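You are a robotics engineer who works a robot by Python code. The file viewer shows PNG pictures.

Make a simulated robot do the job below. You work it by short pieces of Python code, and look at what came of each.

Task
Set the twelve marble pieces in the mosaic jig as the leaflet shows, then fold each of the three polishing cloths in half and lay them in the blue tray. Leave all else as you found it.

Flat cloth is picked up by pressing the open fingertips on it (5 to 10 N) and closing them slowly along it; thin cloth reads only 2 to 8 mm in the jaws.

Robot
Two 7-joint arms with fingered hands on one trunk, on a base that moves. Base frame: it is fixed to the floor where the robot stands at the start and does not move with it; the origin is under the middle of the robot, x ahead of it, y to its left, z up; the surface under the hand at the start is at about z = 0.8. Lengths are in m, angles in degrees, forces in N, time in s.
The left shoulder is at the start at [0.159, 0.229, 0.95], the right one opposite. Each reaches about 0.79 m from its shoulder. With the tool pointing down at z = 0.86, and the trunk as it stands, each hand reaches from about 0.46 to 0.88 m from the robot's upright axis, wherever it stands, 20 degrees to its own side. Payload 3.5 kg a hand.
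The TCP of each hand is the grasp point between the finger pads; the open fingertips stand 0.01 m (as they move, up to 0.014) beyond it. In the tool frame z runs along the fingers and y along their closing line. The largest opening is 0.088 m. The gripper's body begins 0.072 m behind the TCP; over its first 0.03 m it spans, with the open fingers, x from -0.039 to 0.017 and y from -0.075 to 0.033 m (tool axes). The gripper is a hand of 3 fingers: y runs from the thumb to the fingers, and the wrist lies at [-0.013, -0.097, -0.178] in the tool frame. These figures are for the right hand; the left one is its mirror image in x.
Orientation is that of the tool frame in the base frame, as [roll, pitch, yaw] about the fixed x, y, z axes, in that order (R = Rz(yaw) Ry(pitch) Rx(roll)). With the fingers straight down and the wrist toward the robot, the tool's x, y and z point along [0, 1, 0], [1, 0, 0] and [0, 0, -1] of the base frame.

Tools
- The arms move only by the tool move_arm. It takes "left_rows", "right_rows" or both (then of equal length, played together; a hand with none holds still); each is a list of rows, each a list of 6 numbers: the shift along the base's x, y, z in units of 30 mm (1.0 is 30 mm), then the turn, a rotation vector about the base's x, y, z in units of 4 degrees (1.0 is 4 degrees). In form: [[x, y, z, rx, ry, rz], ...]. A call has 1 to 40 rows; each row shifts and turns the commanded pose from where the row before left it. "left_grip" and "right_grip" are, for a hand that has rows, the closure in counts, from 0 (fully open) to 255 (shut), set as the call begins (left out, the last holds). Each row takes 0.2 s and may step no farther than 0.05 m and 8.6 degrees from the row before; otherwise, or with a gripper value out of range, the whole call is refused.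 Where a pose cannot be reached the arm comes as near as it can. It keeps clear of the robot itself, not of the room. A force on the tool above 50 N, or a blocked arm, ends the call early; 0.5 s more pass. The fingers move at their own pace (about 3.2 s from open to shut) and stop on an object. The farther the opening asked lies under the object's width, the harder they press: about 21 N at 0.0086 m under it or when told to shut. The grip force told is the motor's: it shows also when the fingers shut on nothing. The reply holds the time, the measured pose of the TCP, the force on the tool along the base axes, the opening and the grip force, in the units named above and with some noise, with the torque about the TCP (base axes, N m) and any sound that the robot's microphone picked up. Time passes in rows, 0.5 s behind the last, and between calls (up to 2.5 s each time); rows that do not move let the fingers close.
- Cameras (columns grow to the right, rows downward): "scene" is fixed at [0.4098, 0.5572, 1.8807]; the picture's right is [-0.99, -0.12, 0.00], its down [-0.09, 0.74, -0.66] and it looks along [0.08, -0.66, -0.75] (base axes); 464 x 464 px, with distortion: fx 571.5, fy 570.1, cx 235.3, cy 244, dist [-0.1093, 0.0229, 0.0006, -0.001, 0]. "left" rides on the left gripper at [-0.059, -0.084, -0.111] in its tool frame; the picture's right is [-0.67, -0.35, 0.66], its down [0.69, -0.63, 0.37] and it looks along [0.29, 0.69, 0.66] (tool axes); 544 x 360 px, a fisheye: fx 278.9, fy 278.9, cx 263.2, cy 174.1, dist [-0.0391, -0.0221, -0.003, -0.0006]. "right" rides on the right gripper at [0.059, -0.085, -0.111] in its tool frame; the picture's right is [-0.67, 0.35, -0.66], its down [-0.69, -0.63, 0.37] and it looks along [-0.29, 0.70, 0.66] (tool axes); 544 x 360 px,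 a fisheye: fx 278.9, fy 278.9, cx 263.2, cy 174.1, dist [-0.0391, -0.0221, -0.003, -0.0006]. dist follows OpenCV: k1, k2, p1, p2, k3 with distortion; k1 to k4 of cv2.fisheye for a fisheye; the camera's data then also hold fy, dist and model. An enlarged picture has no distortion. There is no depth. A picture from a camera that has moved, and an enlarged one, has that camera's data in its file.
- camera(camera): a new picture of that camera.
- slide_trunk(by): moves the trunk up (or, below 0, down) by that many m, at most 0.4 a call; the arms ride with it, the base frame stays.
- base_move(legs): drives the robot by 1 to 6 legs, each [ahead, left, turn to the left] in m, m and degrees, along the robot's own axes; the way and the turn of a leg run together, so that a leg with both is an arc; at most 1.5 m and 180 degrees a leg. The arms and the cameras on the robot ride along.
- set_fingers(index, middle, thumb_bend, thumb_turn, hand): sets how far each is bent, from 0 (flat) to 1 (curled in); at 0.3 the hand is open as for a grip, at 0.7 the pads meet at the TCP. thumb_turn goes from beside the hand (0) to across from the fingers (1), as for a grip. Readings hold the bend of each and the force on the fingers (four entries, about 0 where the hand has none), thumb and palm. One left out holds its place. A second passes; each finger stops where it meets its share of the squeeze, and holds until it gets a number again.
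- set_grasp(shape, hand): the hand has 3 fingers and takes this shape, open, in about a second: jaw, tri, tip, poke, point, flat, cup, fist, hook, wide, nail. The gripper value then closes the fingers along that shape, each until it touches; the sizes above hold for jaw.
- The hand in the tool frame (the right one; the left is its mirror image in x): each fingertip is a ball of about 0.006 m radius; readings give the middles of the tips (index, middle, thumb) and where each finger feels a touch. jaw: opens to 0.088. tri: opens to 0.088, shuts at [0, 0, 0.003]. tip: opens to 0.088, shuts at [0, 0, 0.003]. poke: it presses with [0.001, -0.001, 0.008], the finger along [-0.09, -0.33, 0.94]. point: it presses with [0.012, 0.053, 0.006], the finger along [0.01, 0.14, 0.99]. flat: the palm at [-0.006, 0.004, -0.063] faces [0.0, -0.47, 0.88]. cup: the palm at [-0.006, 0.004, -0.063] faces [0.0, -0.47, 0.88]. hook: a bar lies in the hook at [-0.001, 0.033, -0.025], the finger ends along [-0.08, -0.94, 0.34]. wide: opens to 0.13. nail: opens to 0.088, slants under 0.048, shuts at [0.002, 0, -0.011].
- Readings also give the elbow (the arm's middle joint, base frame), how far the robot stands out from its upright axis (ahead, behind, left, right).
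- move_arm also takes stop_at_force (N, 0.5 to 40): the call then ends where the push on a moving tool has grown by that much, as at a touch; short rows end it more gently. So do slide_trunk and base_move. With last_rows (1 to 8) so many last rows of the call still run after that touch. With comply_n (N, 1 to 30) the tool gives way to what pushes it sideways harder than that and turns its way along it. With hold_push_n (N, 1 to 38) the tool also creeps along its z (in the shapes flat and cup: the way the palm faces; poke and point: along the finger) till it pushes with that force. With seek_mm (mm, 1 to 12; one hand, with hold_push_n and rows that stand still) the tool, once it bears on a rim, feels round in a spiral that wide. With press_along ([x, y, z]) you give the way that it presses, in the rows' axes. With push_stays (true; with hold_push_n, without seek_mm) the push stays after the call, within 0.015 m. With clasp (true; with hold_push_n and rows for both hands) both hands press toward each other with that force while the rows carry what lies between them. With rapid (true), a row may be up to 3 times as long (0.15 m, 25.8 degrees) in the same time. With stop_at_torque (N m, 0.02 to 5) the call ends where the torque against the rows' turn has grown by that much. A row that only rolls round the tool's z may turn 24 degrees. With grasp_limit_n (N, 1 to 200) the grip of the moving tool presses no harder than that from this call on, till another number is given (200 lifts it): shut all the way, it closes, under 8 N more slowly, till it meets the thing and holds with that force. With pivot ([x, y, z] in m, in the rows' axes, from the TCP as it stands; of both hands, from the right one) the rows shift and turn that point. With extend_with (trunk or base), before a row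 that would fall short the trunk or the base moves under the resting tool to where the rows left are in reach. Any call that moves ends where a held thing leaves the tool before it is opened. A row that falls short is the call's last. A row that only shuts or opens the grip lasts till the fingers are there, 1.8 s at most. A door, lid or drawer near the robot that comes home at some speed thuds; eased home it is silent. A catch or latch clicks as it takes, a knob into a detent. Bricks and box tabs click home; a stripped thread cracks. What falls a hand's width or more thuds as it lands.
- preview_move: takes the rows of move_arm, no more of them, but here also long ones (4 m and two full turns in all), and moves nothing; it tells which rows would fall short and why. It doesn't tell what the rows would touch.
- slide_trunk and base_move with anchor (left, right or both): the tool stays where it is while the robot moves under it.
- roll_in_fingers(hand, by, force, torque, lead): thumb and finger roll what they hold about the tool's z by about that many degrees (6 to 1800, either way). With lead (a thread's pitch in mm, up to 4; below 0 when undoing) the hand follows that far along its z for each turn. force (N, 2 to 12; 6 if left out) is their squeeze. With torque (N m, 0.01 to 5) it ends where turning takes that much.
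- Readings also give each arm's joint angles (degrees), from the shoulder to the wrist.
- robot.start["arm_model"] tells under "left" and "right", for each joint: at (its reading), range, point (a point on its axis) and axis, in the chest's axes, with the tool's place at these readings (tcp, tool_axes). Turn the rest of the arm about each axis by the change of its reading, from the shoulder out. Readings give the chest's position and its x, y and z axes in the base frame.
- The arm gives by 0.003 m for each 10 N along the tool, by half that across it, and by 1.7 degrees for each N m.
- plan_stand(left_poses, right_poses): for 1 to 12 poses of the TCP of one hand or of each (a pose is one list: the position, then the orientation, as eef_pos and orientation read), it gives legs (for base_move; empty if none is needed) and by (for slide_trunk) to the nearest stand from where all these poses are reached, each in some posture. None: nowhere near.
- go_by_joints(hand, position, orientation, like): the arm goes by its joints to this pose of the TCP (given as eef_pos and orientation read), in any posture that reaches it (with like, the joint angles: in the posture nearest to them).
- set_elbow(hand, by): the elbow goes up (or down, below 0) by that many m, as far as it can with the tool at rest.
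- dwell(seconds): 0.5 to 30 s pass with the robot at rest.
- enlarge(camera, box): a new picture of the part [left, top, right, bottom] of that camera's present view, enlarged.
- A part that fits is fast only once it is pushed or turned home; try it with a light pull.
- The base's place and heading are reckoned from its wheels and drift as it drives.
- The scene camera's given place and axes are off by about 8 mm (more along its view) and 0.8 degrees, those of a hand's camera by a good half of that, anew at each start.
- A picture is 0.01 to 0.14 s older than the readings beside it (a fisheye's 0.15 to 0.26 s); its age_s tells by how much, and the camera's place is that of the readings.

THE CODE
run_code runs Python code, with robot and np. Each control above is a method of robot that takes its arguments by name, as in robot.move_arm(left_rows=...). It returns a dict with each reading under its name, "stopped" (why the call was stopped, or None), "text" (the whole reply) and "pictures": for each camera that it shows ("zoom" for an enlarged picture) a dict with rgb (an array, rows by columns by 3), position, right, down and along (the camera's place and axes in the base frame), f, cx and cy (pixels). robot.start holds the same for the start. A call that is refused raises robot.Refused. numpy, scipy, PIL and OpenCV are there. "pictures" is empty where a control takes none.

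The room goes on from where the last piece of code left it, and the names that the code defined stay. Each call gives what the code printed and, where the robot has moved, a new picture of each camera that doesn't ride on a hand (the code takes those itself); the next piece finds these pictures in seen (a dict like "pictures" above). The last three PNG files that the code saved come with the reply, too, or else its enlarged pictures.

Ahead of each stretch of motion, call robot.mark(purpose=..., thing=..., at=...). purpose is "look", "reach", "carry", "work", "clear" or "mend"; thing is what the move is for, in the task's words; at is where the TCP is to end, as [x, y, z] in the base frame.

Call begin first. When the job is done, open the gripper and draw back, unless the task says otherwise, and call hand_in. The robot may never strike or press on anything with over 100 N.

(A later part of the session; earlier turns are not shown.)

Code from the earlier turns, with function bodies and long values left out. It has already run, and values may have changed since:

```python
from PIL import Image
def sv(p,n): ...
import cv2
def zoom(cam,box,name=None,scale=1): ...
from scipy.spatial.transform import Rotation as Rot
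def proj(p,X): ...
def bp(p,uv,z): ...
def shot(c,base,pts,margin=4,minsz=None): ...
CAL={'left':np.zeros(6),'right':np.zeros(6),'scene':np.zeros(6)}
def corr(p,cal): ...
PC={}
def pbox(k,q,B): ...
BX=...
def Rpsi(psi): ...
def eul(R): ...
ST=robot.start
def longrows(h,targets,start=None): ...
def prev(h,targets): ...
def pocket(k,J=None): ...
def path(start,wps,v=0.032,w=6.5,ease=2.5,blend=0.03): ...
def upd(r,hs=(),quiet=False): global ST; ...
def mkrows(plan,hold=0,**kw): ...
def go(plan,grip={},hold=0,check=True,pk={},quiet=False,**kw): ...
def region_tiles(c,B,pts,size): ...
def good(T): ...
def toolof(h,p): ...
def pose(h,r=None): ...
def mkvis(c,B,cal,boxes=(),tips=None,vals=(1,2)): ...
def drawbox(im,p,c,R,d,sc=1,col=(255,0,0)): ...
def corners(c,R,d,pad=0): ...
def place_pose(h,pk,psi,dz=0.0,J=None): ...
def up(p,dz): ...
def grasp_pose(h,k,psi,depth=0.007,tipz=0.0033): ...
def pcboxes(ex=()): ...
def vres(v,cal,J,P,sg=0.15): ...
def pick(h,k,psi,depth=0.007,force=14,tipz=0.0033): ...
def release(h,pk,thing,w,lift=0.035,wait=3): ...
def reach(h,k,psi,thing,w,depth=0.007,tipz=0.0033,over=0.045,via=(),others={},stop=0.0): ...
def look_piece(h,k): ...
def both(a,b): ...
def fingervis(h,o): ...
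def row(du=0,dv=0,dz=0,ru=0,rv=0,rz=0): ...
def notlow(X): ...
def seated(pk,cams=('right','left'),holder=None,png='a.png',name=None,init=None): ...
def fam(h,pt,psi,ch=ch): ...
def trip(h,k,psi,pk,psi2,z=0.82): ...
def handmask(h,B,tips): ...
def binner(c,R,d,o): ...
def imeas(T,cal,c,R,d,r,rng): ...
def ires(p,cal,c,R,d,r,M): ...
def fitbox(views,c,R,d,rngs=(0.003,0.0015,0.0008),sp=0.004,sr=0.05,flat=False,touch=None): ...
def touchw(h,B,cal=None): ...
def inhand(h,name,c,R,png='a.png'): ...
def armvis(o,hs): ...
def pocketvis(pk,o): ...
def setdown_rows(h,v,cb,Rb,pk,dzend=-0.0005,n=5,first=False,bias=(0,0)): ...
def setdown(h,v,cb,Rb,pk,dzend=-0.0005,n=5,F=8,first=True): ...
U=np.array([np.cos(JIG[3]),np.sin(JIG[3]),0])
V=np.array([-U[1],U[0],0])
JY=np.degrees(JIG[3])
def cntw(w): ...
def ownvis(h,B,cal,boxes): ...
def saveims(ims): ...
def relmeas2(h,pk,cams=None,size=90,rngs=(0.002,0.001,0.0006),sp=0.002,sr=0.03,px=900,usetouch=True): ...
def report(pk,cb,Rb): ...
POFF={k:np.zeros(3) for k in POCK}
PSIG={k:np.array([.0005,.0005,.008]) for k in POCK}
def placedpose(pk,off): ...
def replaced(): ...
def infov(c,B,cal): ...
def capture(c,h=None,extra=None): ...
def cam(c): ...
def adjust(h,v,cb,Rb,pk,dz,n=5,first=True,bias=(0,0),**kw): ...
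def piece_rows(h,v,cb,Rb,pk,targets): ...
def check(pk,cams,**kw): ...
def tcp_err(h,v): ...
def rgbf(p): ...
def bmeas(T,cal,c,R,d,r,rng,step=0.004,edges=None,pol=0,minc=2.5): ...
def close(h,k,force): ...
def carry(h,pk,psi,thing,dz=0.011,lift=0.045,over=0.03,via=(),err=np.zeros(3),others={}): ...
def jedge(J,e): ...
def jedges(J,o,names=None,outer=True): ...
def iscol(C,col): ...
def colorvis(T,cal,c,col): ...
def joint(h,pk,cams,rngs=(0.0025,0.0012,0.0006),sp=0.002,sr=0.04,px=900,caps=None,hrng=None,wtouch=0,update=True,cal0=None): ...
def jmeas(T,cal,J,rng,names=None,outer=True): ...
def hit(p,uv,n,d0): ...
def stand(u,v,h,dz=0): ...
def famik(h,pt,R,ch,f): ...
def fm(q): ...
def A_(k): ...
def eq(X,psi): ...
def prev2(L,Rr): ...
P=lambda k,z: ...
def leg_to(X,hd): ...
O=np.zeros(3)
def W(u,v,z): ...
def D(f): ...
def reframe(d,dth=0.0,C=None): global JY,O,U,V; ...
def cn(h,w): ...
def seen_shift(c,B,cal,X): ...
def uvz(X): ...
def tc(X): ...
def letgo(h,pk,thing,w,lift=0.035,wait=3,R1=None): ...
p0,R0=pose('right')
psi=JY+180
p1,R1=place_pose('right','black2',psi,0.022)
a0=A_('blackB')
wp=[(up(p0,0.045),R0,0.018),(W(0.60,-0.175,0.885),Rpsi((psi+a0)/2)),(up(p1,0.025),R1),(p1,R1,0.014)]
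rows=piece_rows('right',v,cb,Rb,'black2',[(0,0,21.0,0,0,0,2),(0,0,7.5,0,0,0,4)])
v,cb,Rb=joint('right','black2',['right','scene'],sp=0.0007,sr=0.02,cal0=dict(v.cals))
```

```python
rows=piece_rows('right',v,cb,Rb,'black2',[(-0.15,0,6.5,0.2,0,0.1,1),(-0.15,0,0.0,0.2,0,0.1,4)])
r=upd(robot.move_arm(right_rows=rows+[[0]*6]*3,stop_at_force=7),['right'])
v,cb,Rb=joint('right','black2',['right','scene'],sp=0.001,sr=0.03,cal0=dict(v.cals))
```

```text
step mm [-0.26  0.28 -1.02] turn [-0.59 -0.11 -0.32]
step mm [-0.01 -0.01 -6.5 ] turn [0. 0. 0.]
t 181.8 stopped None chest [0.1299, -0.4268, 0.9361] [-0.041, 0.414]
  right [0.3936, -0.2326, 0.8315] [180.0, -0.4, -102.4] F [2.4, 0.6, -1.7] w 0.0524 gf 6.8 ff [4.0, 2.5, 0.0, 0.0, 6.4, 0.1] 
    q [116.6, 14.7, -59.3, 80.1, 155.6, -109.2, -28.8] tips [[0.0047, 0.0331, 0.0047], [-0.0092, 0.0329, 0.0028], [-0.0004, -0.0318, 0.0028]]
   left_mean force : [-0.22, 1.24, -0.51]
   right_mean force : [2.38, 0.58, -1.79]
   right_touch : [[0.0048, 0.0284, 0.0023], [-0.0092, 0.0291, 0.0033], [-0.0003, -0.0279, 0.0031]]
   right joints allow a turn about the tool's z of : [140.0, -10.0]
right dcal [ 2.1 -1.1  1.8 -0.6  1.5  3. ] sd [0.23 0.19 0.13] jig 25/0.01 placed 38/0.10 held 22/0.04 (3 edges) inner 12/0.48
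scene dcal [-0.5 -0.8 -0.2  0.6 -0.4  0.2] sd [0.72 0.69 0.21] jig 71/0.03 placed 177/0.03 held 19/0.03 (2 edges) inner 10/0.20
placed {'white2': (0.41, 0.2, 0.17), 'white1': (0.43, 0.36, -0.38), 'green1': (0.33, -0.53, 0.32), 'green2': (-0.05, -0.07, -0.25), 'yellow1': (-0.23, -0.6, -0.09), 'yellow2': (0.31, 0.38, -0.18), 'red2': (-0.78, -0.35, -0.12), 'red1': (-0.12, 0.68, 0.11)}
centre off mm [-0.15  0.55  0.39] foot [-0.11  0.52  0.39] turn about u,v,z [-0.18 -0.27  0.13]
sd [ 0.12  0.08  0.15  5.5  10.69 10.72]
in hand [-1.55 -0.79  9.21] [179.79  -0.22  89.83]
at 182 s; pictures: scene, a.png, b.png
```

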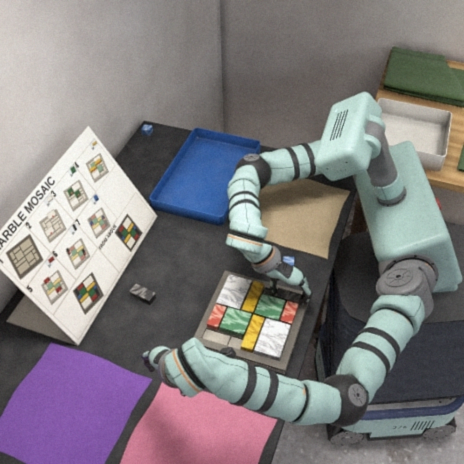

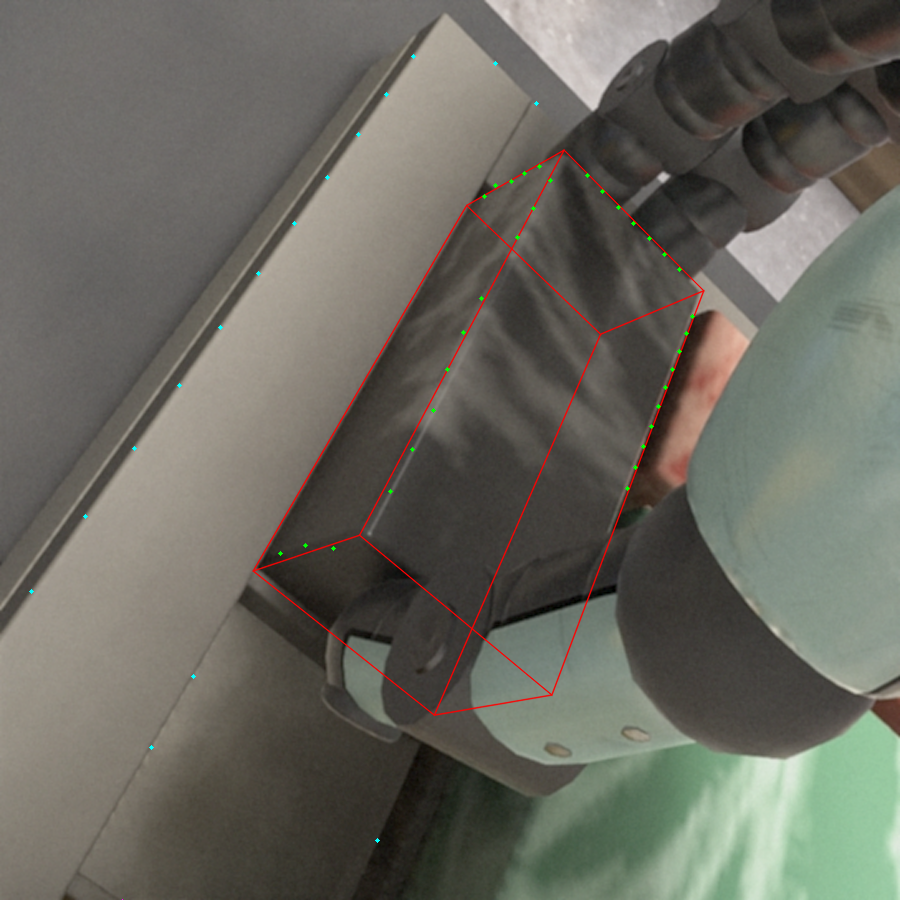

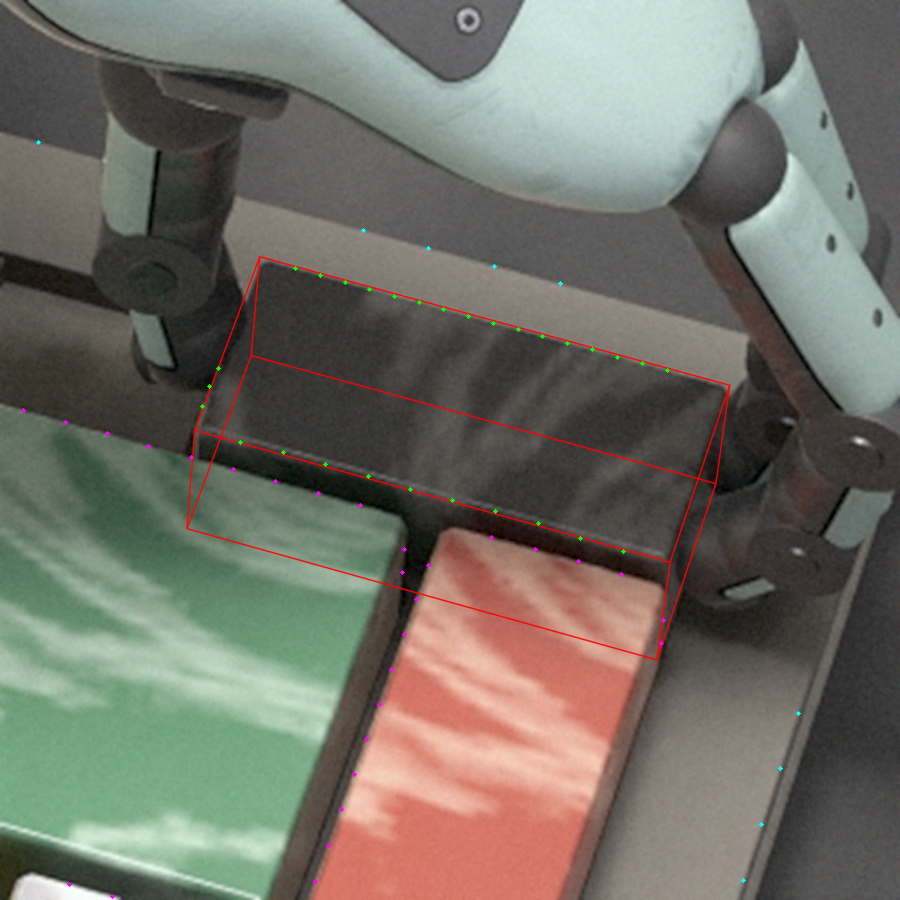

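```python
r=letgo('right','black2','black marble piece',0.067,lift=0.04)
check('black2',['right','scene'],cal0=dict(v.cals))
```

```text
t 184.4 stopped None chest [0.1298, -0.4269, 0.9361] [-0.041, 0.414]
  right [0.394, -0.233, 0.8713] [180.0, -0.4, -102.4] F [1.3, -0.3, -1.4] w 0.0673 gf 0.1 ff [0.1, 0.0, 0.1, 0.1, 0.0, 0.0] 
    q [121.5, 15.5, -57.9, 77.7, 161.3, -112.0, -26.7] tips [[0.0052, 0.0393, 0.0042], [-0.01, 0.0387, 0.0049], [-0.0002, -0.04, 0.0033]]
   right joints allow a turn about the tool's z of : [110.0, 0.0]
right dcal [ 0.6 -0.6  3.4 -0.3  1.7  4.2] sd [0.23 0.19 0.1 ] jig 37/0.02 placed 81/0.07
scene dcal [-0.5 -0.7 -0.2  0.5 -0.4  0.1] sd [0.69 0.68 0.19] jig 83/0.02 placed 188/0.04
placed {'white2': (0.43, 0.19, 0.17), 'white1': (0.42, 0.37, -0.39), 'green1': (0.33, -0.52, 0.32), 'green2': (-0.04, -0.14, -0.28), 'yellow1': (-0.26, -0.59, -0.06), 'yellow2': (0.33, 0.4, -0.19), 'red2': (-0.75, -0.38, -0.13), 'red1': (-0.12, 0.69, 0.11), 'black2': (0.3, 0.43, 0.27)}
centre off mm [-0.35  0.65 -0.56] foot [-0.19  0.51 -0.56] turn about u,v,z [-0.81 -0.91  0.02]
['22 pts 3 edges med 0.03 | inner 14 med 0.31', '23 pts 3 edges med 0.08 | inner 7 med 0.53'] [ 0.1  0.   0.1 12.   5.4  3. ]
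at 184 s; pictures: scene, a.png, b.png
```

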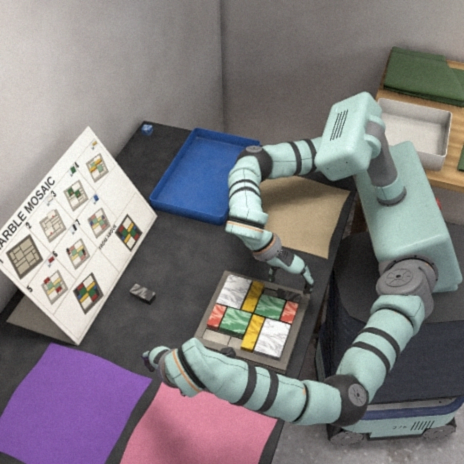

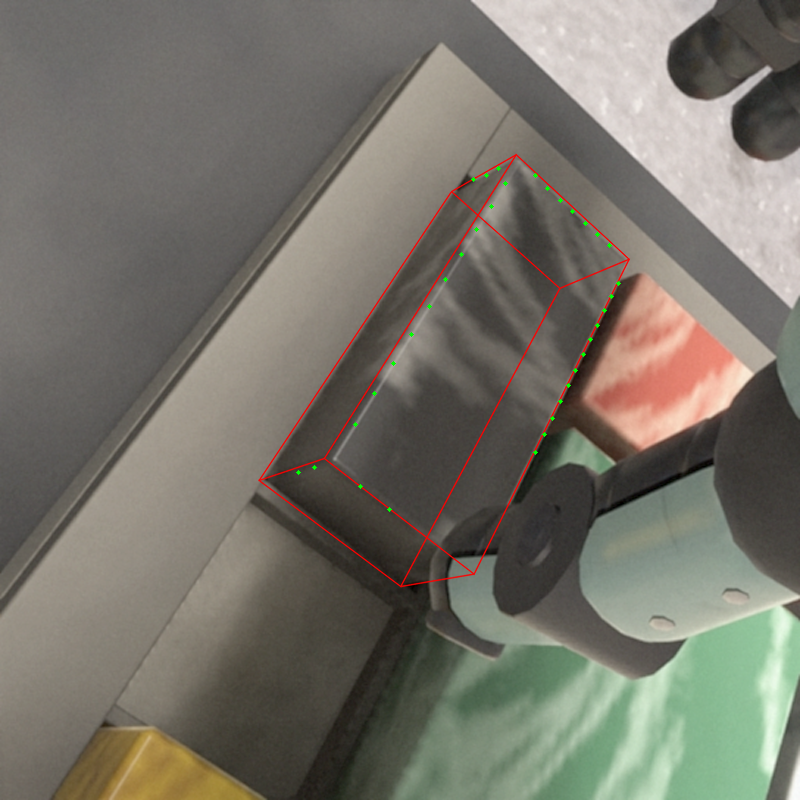

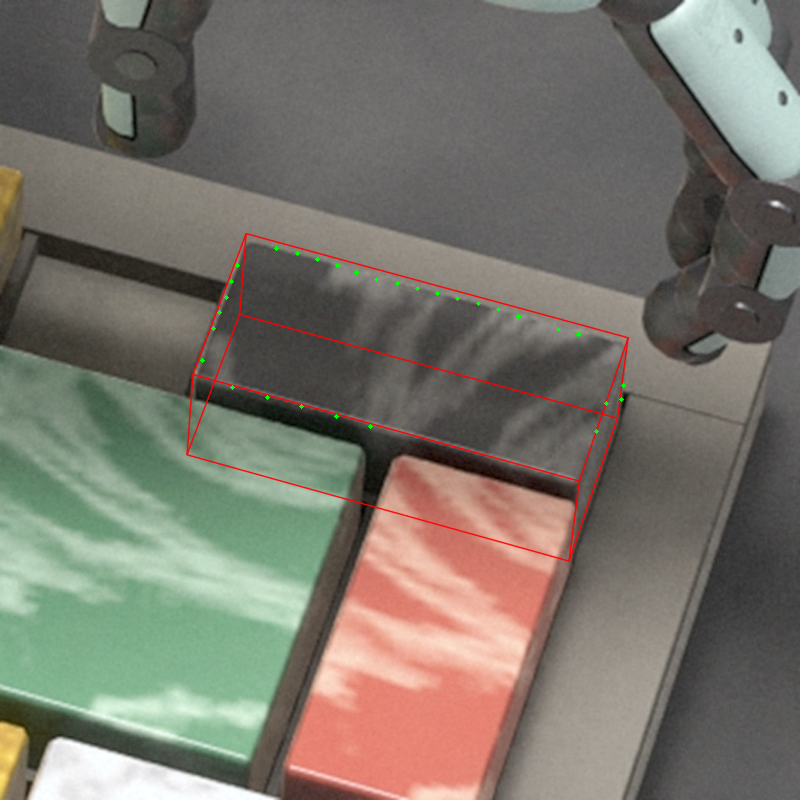

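```python
POFF['black2']=np.array([0.0,0.0005,0.001]); PSIG['black2']=np.array([0.0002,0.0002,0.004]); replaced()
def Rt_(psi,ru=0,rv=0): return Rot.from_rotvec(ru*U+rv*V,degrees=True).as_matrix()@Rpsi(psi)
def pv(h,t,tag=''):
    print(tag,prev(h,t)['text'].split('\n')[0])
for dpsi in (180,90):
    pg,Rg=grasp_pose('right','blueA',A_('blueA')+dpsi,0.0042,0.0035)
    pv('right',[(up(pg,0.05),Rg),(up(pg,0.02),Rg),(pg,Rg),(up(pg,0.045),Rg)],'blueA %d'%dpsi)
for pk,ru in (('blue1',-12),('blue2',12)):
    c=pocket(pk)+[0,0,0.019]
    pv('right',[(W(0.56,-0.13,0.875),Rpsi(JY+100)),(up(c,0.035),Rpsi(JY+90)),(up(c,0.024),Rpsi(JY+90)),(up(c,0.024),Rt_(JY+90,ru)),(up(c,0.006),Rt_(JY+90,ru)),(up(c,0.035),Rt_(JY+90,ru))],pk)
c=pocket('blue1')+[0,0,0.019]
pg,Rg=grasp_pose('right','blueB',A_('blueB'),0.0042,0.0035)
print(tc(pg))
p0,R0=pose('right')
pv('right',[(W(0.56,-0.22,0.90),Rpsi(JY+120)),(W(0.75,-0.38,0.91),Rpsi(JY+60)),(up(pg,0.075),Rg),(pg,Rg)],'blueB')
pg,Rg=grasp_pose('left','blackA',A_('blackA'),0.0062,0.0035)
c1=pocket('black1')+[0,0,0.017]
pv('left',[(up(pg,0.05),Rg),(pg,Rg),(up(pg,0.05),Rg),(up(c1,0.05),Rpsi(JY)),(c1,Rpsi(JY)),(up(c1,0.04),Rpsi(JY))],'blackA')
pv('left',[(up(c,0.05),Rpsi(JY-60)),(up(c,0.035),Rpsi(JY-90)),(up(c,0.024),Rt_(JY-90,-12)),(up(c,0.006),Rt_(JY-90,-12))],'left blue1')
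```

```text
blueA 180 right hand would fall short: row 1, 2, 4 (row 1: joint 5 at its end (1 is at the shoulder); short by 0.065 m and 8.0 degrees; another posture of the arm reaches the last pose; with extend_with the robot looks for a place from which the rows are in reach)
blueA 90 every row is in reach
blue1 right hand would fall short: row 4, 5, 6 (row 4: the arm would meet the robot's body; short by 0.0 m and 11.0 degrees; no clear posture reaches the last pose from here; it does with the base 0.071 m ahead and 0.071 to the left; it does with the tool turned by [13.0, 8.0, -2.0] degrees about the base axes; with extend_with the robot looks for a place from which the rows are in reach)
blue2 every row is in reach
[ 1.01874235 -0.61005722  0.81964727]
blueB every row is in reach
blackA every row is in reach
left blue1 left hand would fall short: row 2, 3, 4 (row 2: joint 5 at its end (1 is at the shoulder); short by 0.005 m and 12.0 degrees; another posture of the arm reaches the last pose; with extend_with the robot looks for a place from which the rows are in reach)
at 184 s; pictures: scene
```

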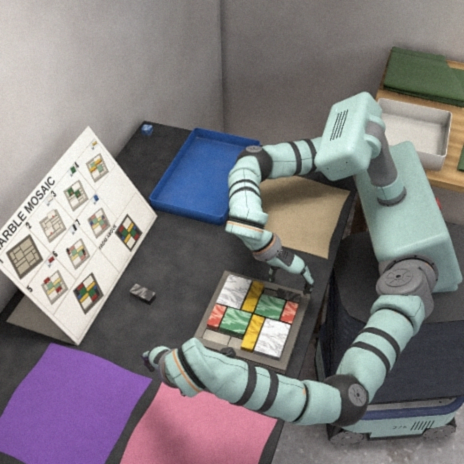

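```python
pgL,RgL=grasp_pose('left','blackA',A_('blackA'),0.0062,0.0035)
pgR,RgR=grasp_pose('right','blueB',A_('blueB'),0.0042,0.0035)
pre=pgR-0.035*U+[0,0,0.05]
plan={'right':[(W(0.56,-0.22,0.90),Rpsi(JY+120)),(W(0.76,-0.39,0.91),Rpsi(JY+55)),(W(0.92,-0.56,0.895),RgR),(pre,RgR,0.02)],
      'left':[(W(0.66,0.10,0.91),Rpsi(JY-20),0.02),(up(pgL,0.05),RgL,0.02),(up(pgL,0.022),RgL,0.012),(up(pgL,0.002),RgL,0.01)]}
rows=mkrows(plan,4,w=8.0); print(len(rows['right_rows']))
print(robot.preview_move(**rows)['text'])
for i in range(0,len(rows['left_rows']),4):
    print(i,tc(pose('left')[0]+0.03*np.sum(np.array(rows['left_rows'])[:i+1,:3],0)).round(3),tc(pose('right')[0]+0.03*np.sum(np.array(rows['right_rows'])[:i+1,:3],0)).round(3))
```

```text
34
every row is in reach
left fingertips at the last pose, as now bent (base frame): [[0.765, -0.228, 0.817], [0.771, -0.214, 0.816], [0.692, -0.193, 0.818]]
right fingertips at the last pose, as now bent (base frame): [[0.87, -0.813, 0.866], [0.868, -0.828, 0.866], [0.79, -0.811, 0.867]]
0 [0.583 0.188 0.919] [ 0.438 -0.136  0.872]
4 [0.628 0.136 0.914] [ 0.497 -0.176  0.886]
8 [0.677 0.076 0.903] [ 0.566 -0.226  0.9  ]
12 [0.721 0.013 0.884] [ 0.661 -0.306  0.905]
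16 [ 0.757 -0.038  0.859] [ 0.758 -0.389  0.909]
20 [ 0.757 -0.039  0.822] [ 0.845 -0.48   0.902]
24 [ 0.757 -0.039  0.82 ] [ 0.928 -0.566  0.892]
28 [ 0.757 -0.039  0.82 ] [ 0.981 -0.608  0.871]
32 [ 0.757 -0.039  0.82 ] [ 0.984 -0.61   0.87 ]
at 184 s; pictures: scene
```

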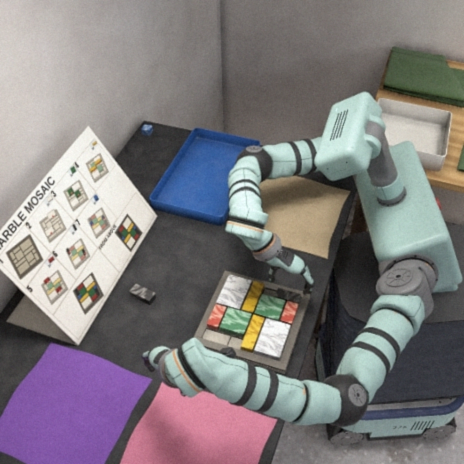

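```python
WL=[corr(zoom('left',[0,0,200,200]),CAL['left']),corr(cam('left'),CAL['left'])]
robot.mark(purpose='reach',thing='black marble piece (left hand) and far blue marble piece (right hand)',at=pgL.tolist())
r=go(plan,{'right':cn('right',0.038),'left':cn('left',0.070)},hold=4,pk=dict(w=8.0))
look_piece('left','blackA')
sv(cam('right'),'a.png')
z=zoom('scene',[100,60,220,180],'b.png',2)
```

```text
t 191.9 stopped None chest [0.1304, -0.4295, 0.9368] [-0.041, 0.414]
  right [0.8302, -0.8152, 0.8694] [-179.6, -0.1, 84.9] F [3.7, -1.7, 0.3] w 0.0377 gf 0.1 ff [0.1, 0.1, 0.0, 0.0, 0.0, 0.0] 
    q [107.3, 81.7, -67.2, 57.5, 106.1, -78.6, 39.9] tips [[0.0054, 0.0253, 0.0034], [-0.0089, 0.0254, 0.0031], [-0.0003, -0.0262, 0.002]]
  left [0.7306, -0.2086, 0.8201] [-179.9, -0.3, 67.8] F [0.1, 1.2, -0.6] w 0.069 gf 0.0 ff [0.0, 0.1, 0.0, 0.1, 0.0, 0.0] 
    q [100.0, 50.0, -47.6, 76.4, 96.0, -85.9, 38.5] tips [[-0.0051, 0.0411, 0.003], [0.0098, 0.0407, 0.0043], [-0.0003, -0.0421, 0.0021]]
   left_mean force : [0.85, 1.28, -0.82]
   right_mean force : [3.44, -0.24, -0.59]
   left joints allow a turn about the tool's z of : [60.0, -110.0]
   right joints allow a turn about the tool's z of : [70.0, -30.0]
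piece in tool frame [ 1.8 -1.   8.4] eul [  0.2   0.7 -21.8] tool [-179.9   -0.2   67.8] ['40 pts 5 edges med 0.03 | inner 13 med 0.08'] [ 0.2  0.1  0.3 10.1  7.9  4. ]
at 192 s; pictures: scene, a.png, b.png
```

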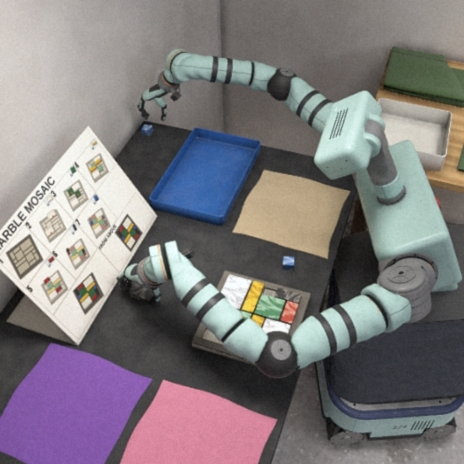

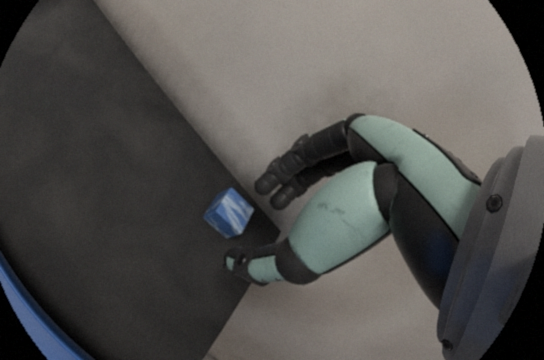

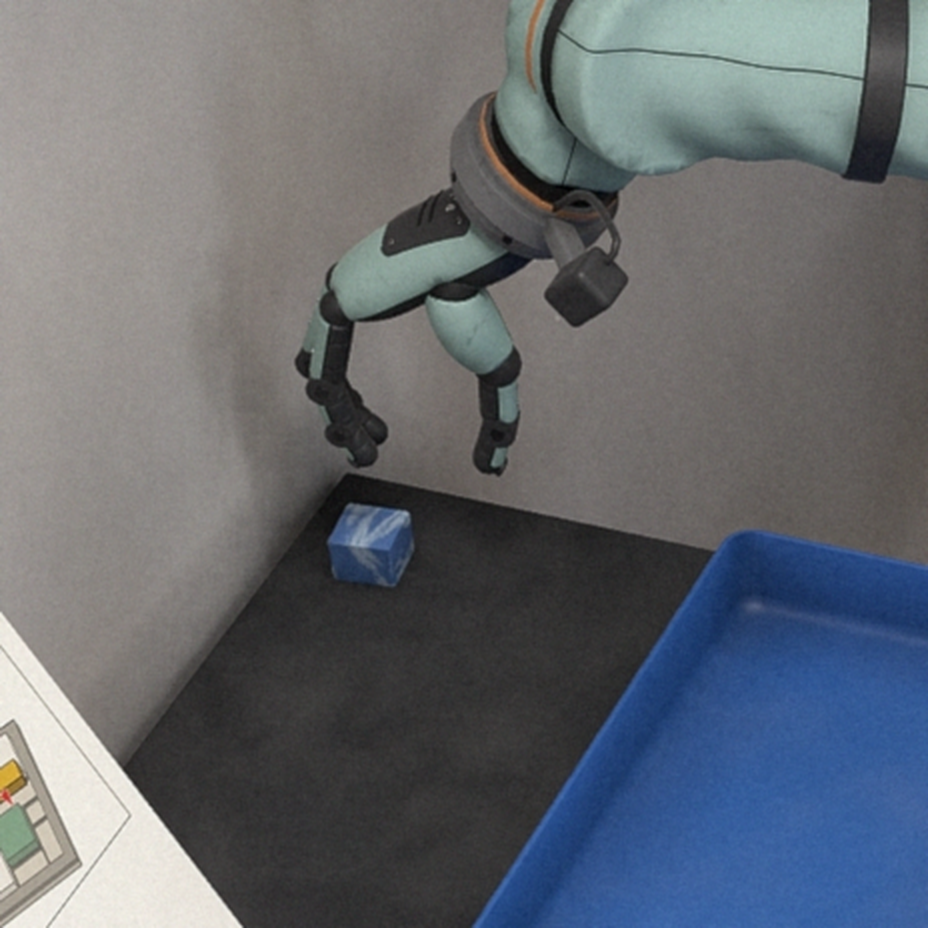

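```python
from scipy import ndimage as ndi
def samp(p,X):
    sh=X.shape[:-1]; uv=proj(p,X.reshape(-1,3)).reshape(*sh,2).astype(np.float32)
    g=p['rgb'].astype(np.float32).mean(2)
    return cv2.remap(g,uv[...,0],uv[...,1],cv2.INTER_LINEAR,borderValue=np.nan)
zs=corr(zoom('scene',[50,20,200,170]),CAL['scene'])
zr=corr(cam('right'),CAL['right'])
vv,zz=np.meshgrid(np.arange(-0.68,-0.36,0.001),np.arange(1.0,0.81,-0.001))
def wall(u): return O+u*U+vv[...,None]*V+zz[...,None]*np.array([0,0,1.])
a=samp(zs,wall(1.07)); b=samp(zr,wall(1.07))
def nrm(a):
    a=np.nan_to_num(a,nan=np.nanmean(a)); h=ndi.gaussian_filter(a,2.5)-ndi.gaussian_filter(a,18); return np.clip(128+h*30,0,255).astype(np.uint8)
Image.fromarray(cv2.resize(np.vstack([np.hstack([np.nan_to_num(a),np.nan_to_num(b)]).astype(np.uint8),np.hstack([nrm(a),nrm(b)])]),None,fx=2,fy=2)).save('a.png')
# knuckle extent
p,R=pose('right')
z=corr(zoom('scene',[130,75,180,125]),CAL['scene']); im=cv2.resize(z['rgb'],None,fx=2,fy=2,interpolation=cv2.INTER_CUBIC)
for y in (0.03,0.04,0.05,0.06):
    for x,col in ((0.005,(255,0,0)),(-0.012,(0,255,0))):
        q=proj(z,np.array([p+R@np.array([x,y,t]) for t in (0.01,-0.07)]))*2
        cv2.line(im,tuple(q[0].astype(int)),tuple(q[1].astype(int)),col,1)
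for t in ST['right_fingertips']:
    q=proj(z,(p+R@np.array(t))[None])[0]*2; cv2.circle(im,tuple(q.astype(int)),4,(255,255,0),-1)
Image.fromarray(im).save('b.png')
```

```text
at 192 s; pictures: a.png, b.png
```

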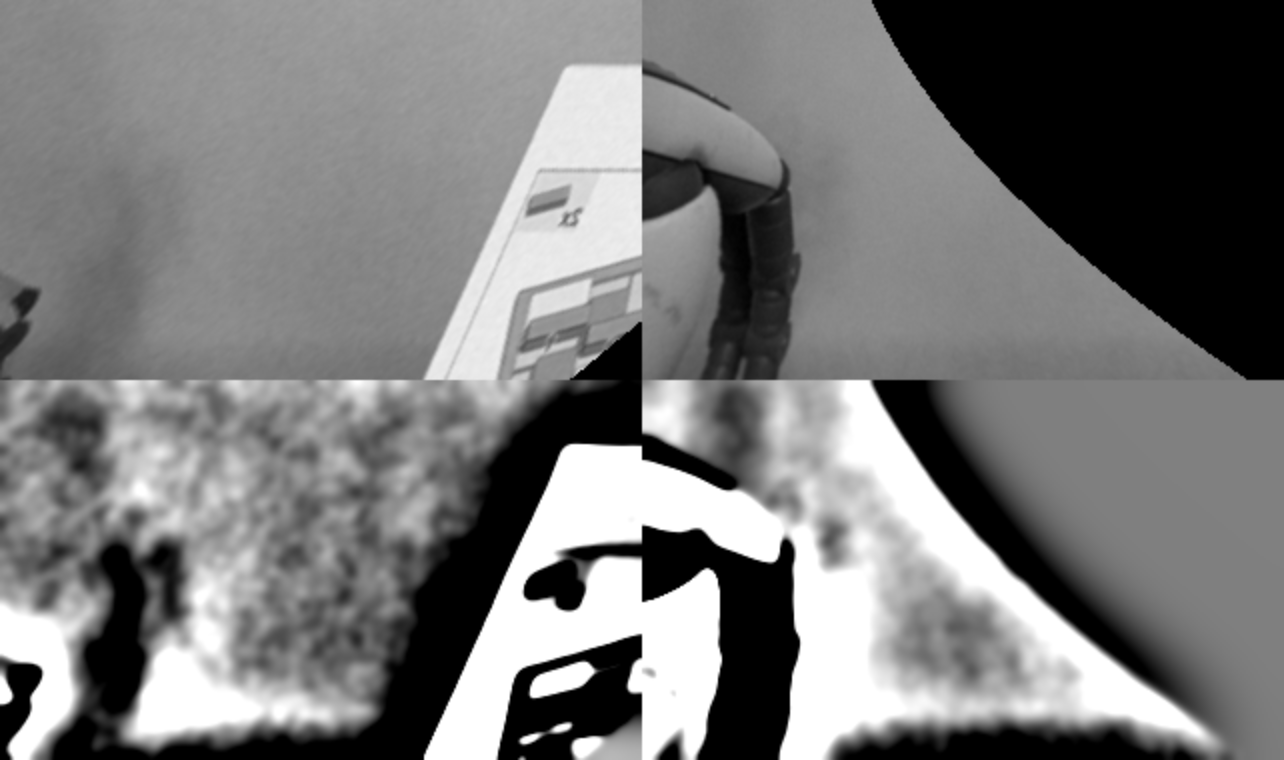

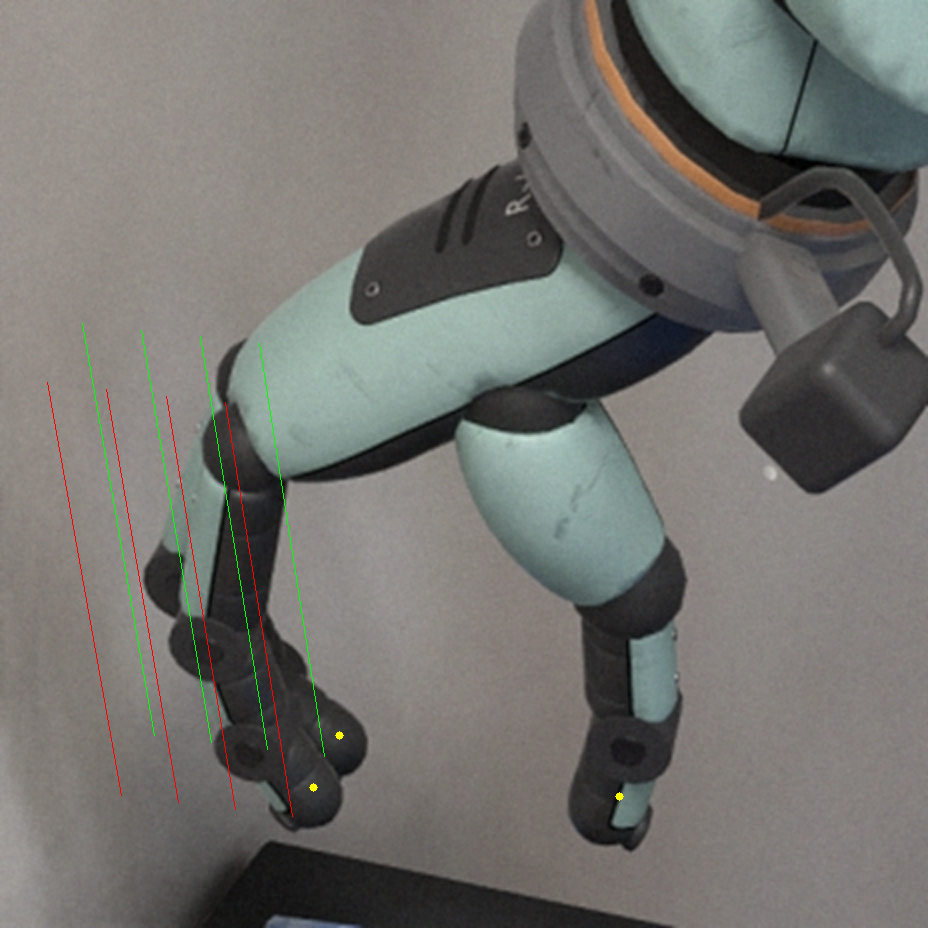

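```python
def fitloose(h,k,png='a.png',rngs=(0.004,0.002,0.001,0.0006),flat=0.0005,store=True):
    B=cam(h); c,R,d=pbox(k,PC[k],BX)[:3]
    T=good(region_tiles(h,B,corners(c,R,d,0.008),90))
    cb,Rb,Ms,info,sd=fitbox([(T,CAL[h],mkvis(h,B,CAL[h],vals=(1,)))],c,R,d,rngs=rngs,flat=flat,sp=0.006,sr=0.1)
    p,Rt=toolof(h,B)
    print(k,'moved',((cb-c)@np.c_[U,V,[0,0,1]]*1000).round(1),'eul',eul(Rb).round(1),'in tool',(Rt.T@(cb-p)*1000).round(1),'tool',eul(Rt).round(1),info,(sd*1000).round(1))
    z=corr(shot(h,corr(B,CAL[h]),corners(cb,Rb,d,0.016)),CAL[h])
    sc=800/z['rgb'].shape[0]; im=cv2.resize(z['rgb'],None,fx=sc,fy=sc,interpolation=cv2.INTER_CUBIC)
    drawbox(im,z,cb,Rb,d,sc); Image.fromarray(im).save(png)
    if store: PC[k]=np.r_[cb[:2],np.radians(eul(Rb)[2])]
    return cb,Rb
cb,Rb=fitloose('right','blueB'); print(tc(cb))
for px in [(100,8),(150,72),(200,138),(235,180),(279,234)]: print(tc(bp(zr,np.array([px],float),0.8003)).round(4))
# wall by shadow stereo
best=[]
zr2=corr(zoom('right',[270,20,430,180]),CAL['right'])
vv,zz=np.meshgrid(np.arange(-0.615,-0.56,0.001),np.arange(0.96,0.87,-0.001))
def hp(a):
    a=np.nan_to_num(a,nan=np.nanmean(a)); return ndi.gaussian_filter(a,2)-ndi.gaussian_filter(a,10)
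ims=[]
for u in (1.056,1.060,1.064,1.068,1.072):
    a=samp(zs,wall(u)); b=samp(zr,wall(u))
    f=lambda a: np.clip((ndi.gaussian_filter(np.nan_to_num(a),1.5)-np.nanmedian(a))*8+150,0,255).astype(np.uint8)
    ims.append(np.vstack([f(a),f(b)]))
Image.fromarray(cv2.resize(np.hstack(ims),None,fx=4,fy=4,interpolation=cv2.INTER_CUBIC)).save('b.png')
```

```text
blueB moved [-3.1 -0.7 -0.5] eul [-0.  -0.  -5.9] in tool [-5.2 31.2 59.2] tool [-1.795e+02 -1.000e-01  8.480e+01] ['36 pts 6 edges med 0.04 | inner 11 med 0.30'] [0.2 0.1 0.3 3.7 3.9 5.5]
[ 1.01504963 -0.61198733  0.80976764]
[[ 1.0543 -0.3729  0.8003]]
[[ 1.0548 -0.4759  0.8003]]
[[ 1.0514 -0.5529  0.8003]]
[[ 1.051  -0.6003  0.8003]]
[[ 1.0482 -0.6647  0.8003]]
at 192 s; pictures: a.png, b.png
```

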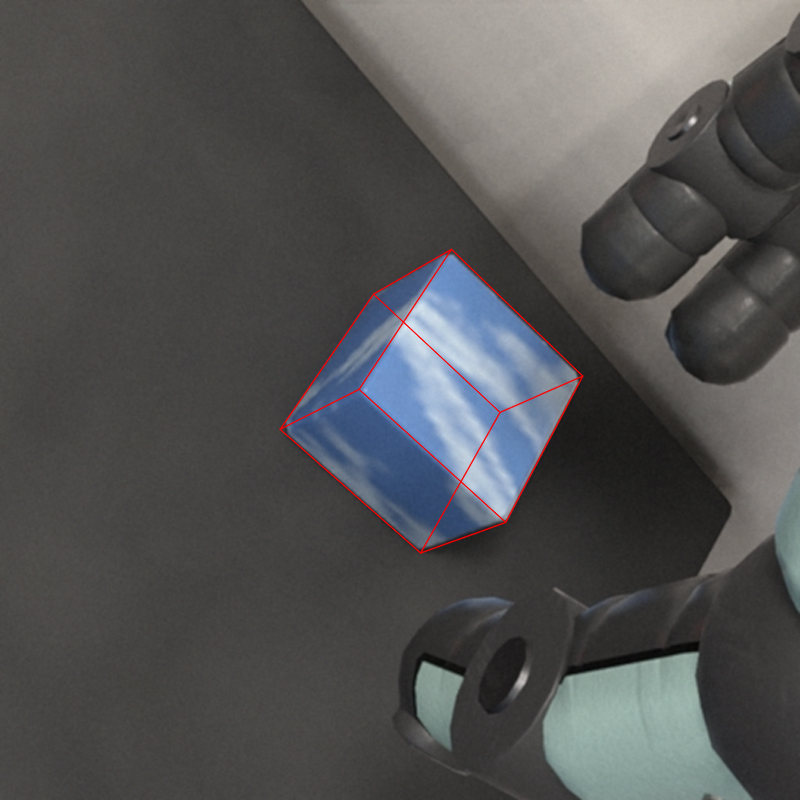

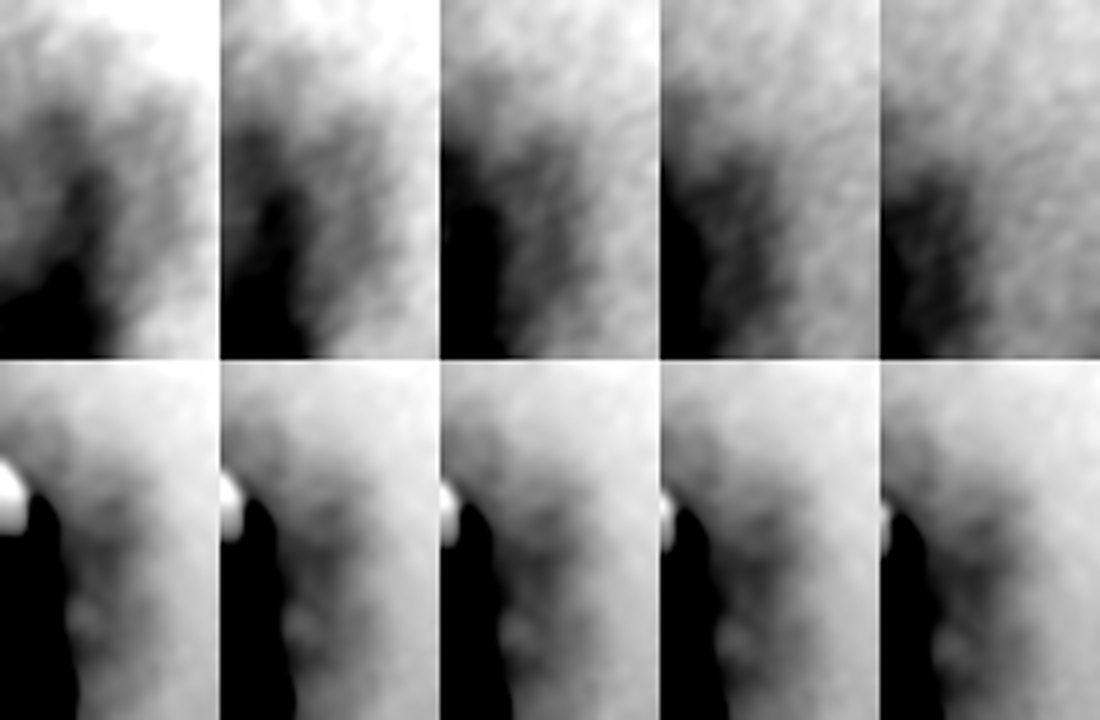

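```python
pL,RL=pose('left'); PC['blackA']=np.r_[(pL+RL@np.array([0.0018,-0.001,0.0084]))[:2],np.radians(-21.8)]
Rg=Rpsi(A_('blueB'))
pg=np.r_[PC['blueB'][:2],0.8165]-Rg@np.array([-0.0012,0.0255,0])
print(tc(pg),tc(pose('right')[0]))
robot.mark(purpose='reach',thing='far blue marble piece',at=pg.tolist())
p0,R0=pose('right')
tg=path((p0,R0),[(up(pg,0.028),Rg,0.0045),(pg,Rg,0.005)],ease=1.5)
rows=longrows('right',tg)+[[0]*6]*3
print(len(rows))
r=upd(robot.move_arm(right_rows=rows,left_rows=[[0]*6]*len(rows),right_grip=cn('right',0.090),left_grip=255,grasp_limit_n=7,stop_at_force=8),['left','right'])
fitloose('right','blueB','b.png',store=True)
z=zoom('scene',[120,85,180,145],'c.png',2)
inhand('left','blackA',*pbox('blackA',PC['blackA'],BX)[:2])
```

```text
[ 0.98957227 -0.61359798  0.8165    ] [ 0.98397473 -0.61071272  0.86923739]
16
t 195.3 stopped None chest [0.1304, -0.4295, 0.9367] [-0.041, 0.414]
  left [0.7306, -0.2086, 0.82] [-179.9, -0.3, 67.8] F [0.2, 1.3, -0.6] w 0.0517 gf 7.3 ff [3.7, 2.8, 0.0, 0.0, 6.5, 0.0] 
    q [100.0, 50.0, -47.6, 76.5, 95.9, -85.9, 38.5] tips [[-0.005, 0.0319, 0.0027], [0.0087, 0.0337, 0.0033], [0.0002, -0.0313, 0.002]]
  right [0.835, -0.819, 0.8172] [-179.9, 0.2, 84.4] F [1.1, 1.1, -0.1] w 0.089 gf 0.1 ff [0.0, 0.1, 0.1, 0.0, 0.0, 0.0] 
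    q [100.6, 81.6, -67.4, 59.6, 102.5, -70.3, 39.7] tips [[0.0052, 0.0509, 0.0023], [-0.0101, 0.051, 0.0025], [0.0003, -0.0509, 0.0015]]
   left_mean force : [0.15, 1.37, -0.59]
   left_touch : [[-0.0049, 0.0289, 0.0037], [0.0092, 0.0287, 0.0033], [-0.0007, -0.0275, 0.0023]]
   right_mean force : [1.18, 0.96, -0.06]
   left joints allow a turn about the tool's z of : [60.0, -110.0]
   right joints allow a turn about the tool's z of : [70.0, -40.0]
blueB moved [ 1.2 -1.6 -0.5] eul [-0.   0.  -5.9] in tool [-3.4 26.7  7.2] tool [-179.9    0.2   84.3] ['36 pts 6 edges med 0.04 | inner 11 med 0.34'] [0.2 0.1 0.2 3.7 3.8 6. ]
in hand [ 0.6 -0.   9.1] world eul [-1.00e-02 -1.00e-02 -2.25e+01] c [ 0.7302 -0.209   0.811 ] ['39 pts 5 edges med 0.04 | inner 12 med 0.09', 'touch [ 0.6  0.3 -0.9]'] sd [0.2 0.  0.2 3.7 3.7 2.7]
at 195 s; pictures: scene, b.png, c.png, a.png
```

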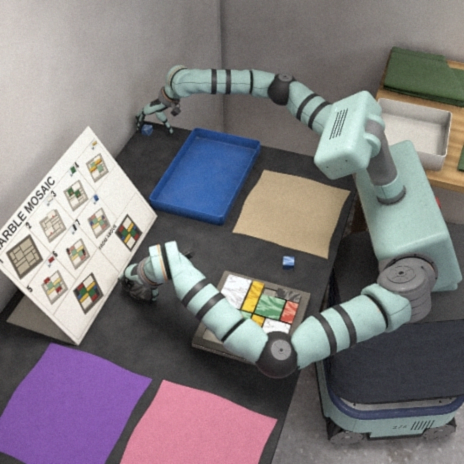

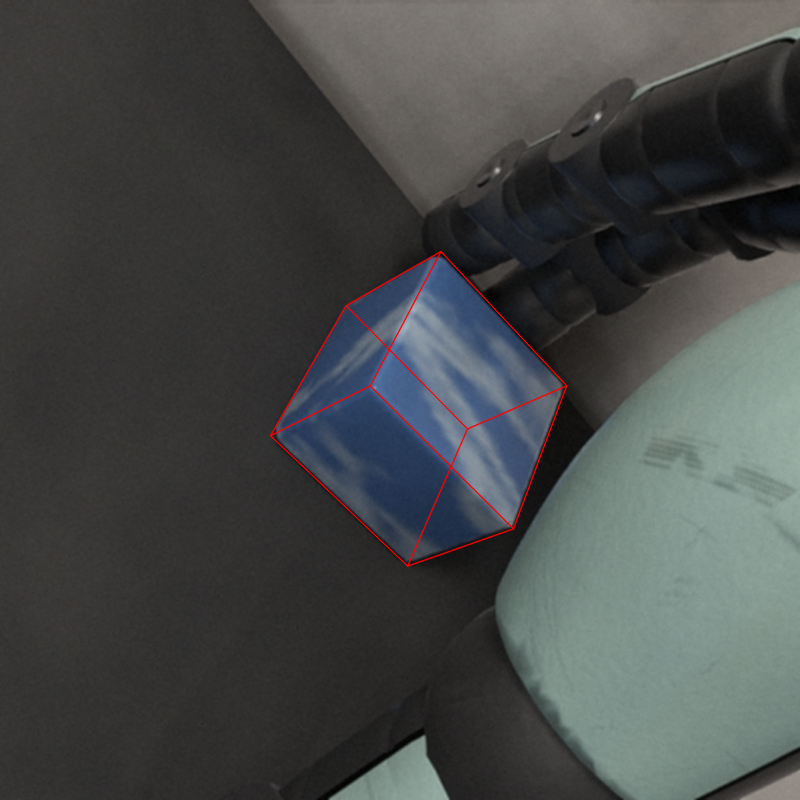

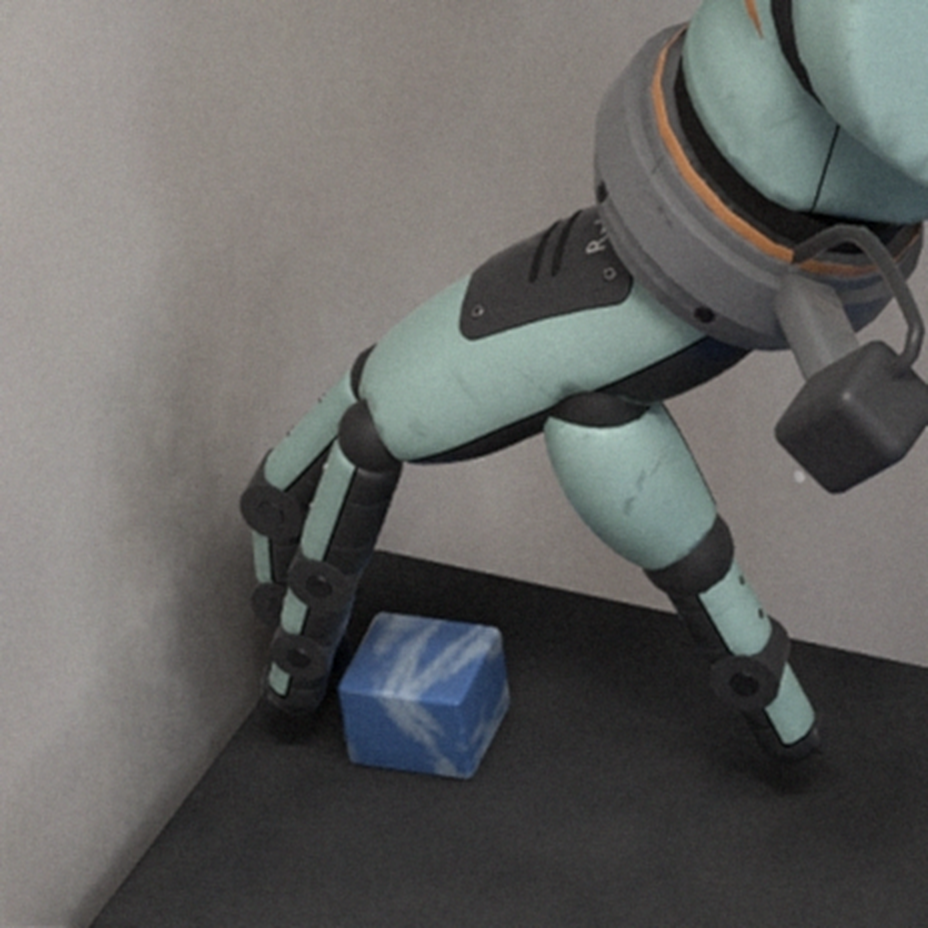

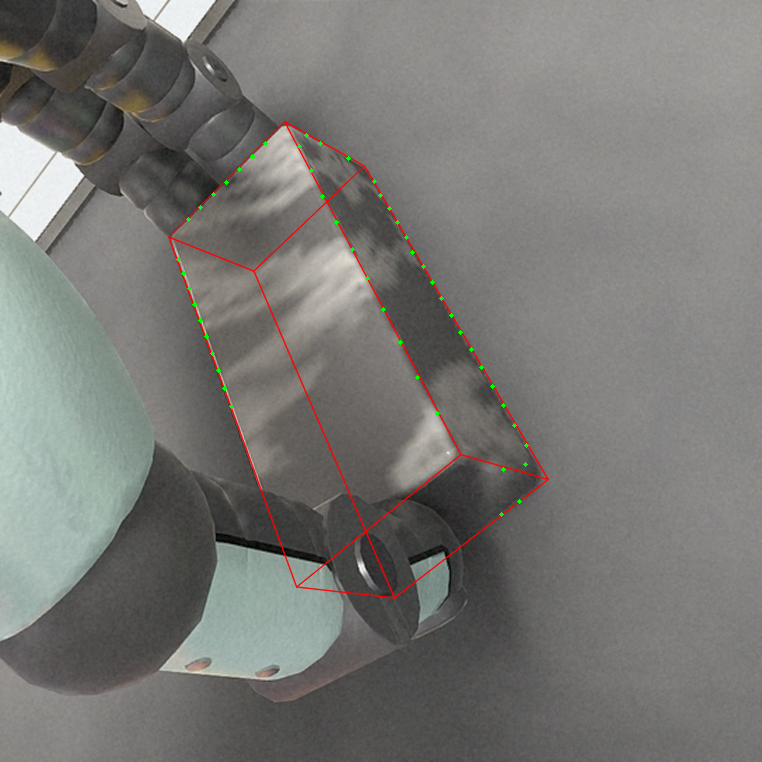

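```python
pL,RL=pose('left')
p1,R1=place_pose('left','black1',JY,0.023)
wp=[(up(pL,0.045),RL,0.018),(up(p1,0.02),R1),(p1,R1,0.014)]
rowsL=mkrows({'left':wp},4)['left_rows']
pR,RR=pose('right')
dp=RR@np.array([-0.0014,0,0])
rowsR=[np.r_[dp/0.03,0,0,-0.2/4].tolist()]+[[0]*6]*(len(rowsL)-1)
print(len(rowsL),robot.preview_move(left_rows=rowsL,right_rows=rowsR)['text'])
robot.mark(purpose='carry',thing='black marble piece',at=up(p1,-0.023).tolist())
r=upd(robot.move_arm(left_rows=rowsL,right_rows=rowsR,right_grip=cn('right',0.031)),['left','right'])
pR,RR=pose('right')
PC['blueB'][:2]=(pR+RR@np.array([-0.002,-0.0005+ST['right_fingertips'][0][1]-0.0188,0]))[:2]
fitloose('right','blueB','b.png')
z=zoom('scene',[120,85,180,145],'c.png',2)
```

```text
18 every row is in reach
left fingertips at the last pose, as now bent (base frame): [[0.572, -0.121, 0.851], [0.576, -0.108, 0.851], [0.51, -0.103, 0.852]]
right fingertips at the last pose, as now bent (base frame): [[0.886, -0.821, 0.815], [0.885, -0.836, 0.814], [0.784, -0.815, 0.816]]
t 199.0 stopped None chest [0.1296, -0.4291, 0.9368] [-0.041, 0.414]
  left [0.5408, -0.1089, 0.8543] [179.9, -0.4, 78.2] F [1.2, 1.2, -0.6] w 0.0517 gf 6.8 ff [3.5, 2.8, 0.0, 0.0, 6.3, 0.0] 
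    q [84.4, 93.0, -38.0, 122.4, 108.2, -82.0, 58.7] tips [[-0.0036, 0.0328, 0.0039], [0.0096, 0.0333, 0.0026], [0.0012, -0.0325, 0.0023]]
  right [0.8346, -0.8194, 0.8174] [179.6, 0.1, 83.9] F [-0.2, 2.0, -0.8] w 0.0307 gf 0.1 ff [0.1, 0.1, 0.1, 0.1, 0.0, 0.0] 
    q [100.4, 81.9, -67.5, 60.0, 101.9, -69.7, 40.3] tips [[0.0052, 0.0208, 0.004], [-0.0089, 0.0203, 0.0037], [0.0004, -0.0223, 0.0032]]
   left_mean force : [1.24, 1.14, -0.6]
   left_touch : [[-0.004, 0.0292, 0.0033], [0.009, 0.0297, 0.0027], [0.0012, -0.0292, 0.0022]]
   right_mean force : [-0.26, 2.03, -0.7]
   left joints allow a turn about the tool's z of : [80.0, -80.0]
   right joints allow a turn about the tool's z of : [70.0, -40.0]
blueB moved [-1.  -2.1 -0.2] eul [-0.   0.  -3.4] in tool [-4.   0.3  7.1] tool [1.797e+02 1.000e-01 8.380e+01] ['19 pts 4 edges med 0.02 | inner 7 med 0.35'] [0.4 0.2 0.4 3.8 4.  7.6]
at 199 s; pictures: scene, b.png, c.png
```

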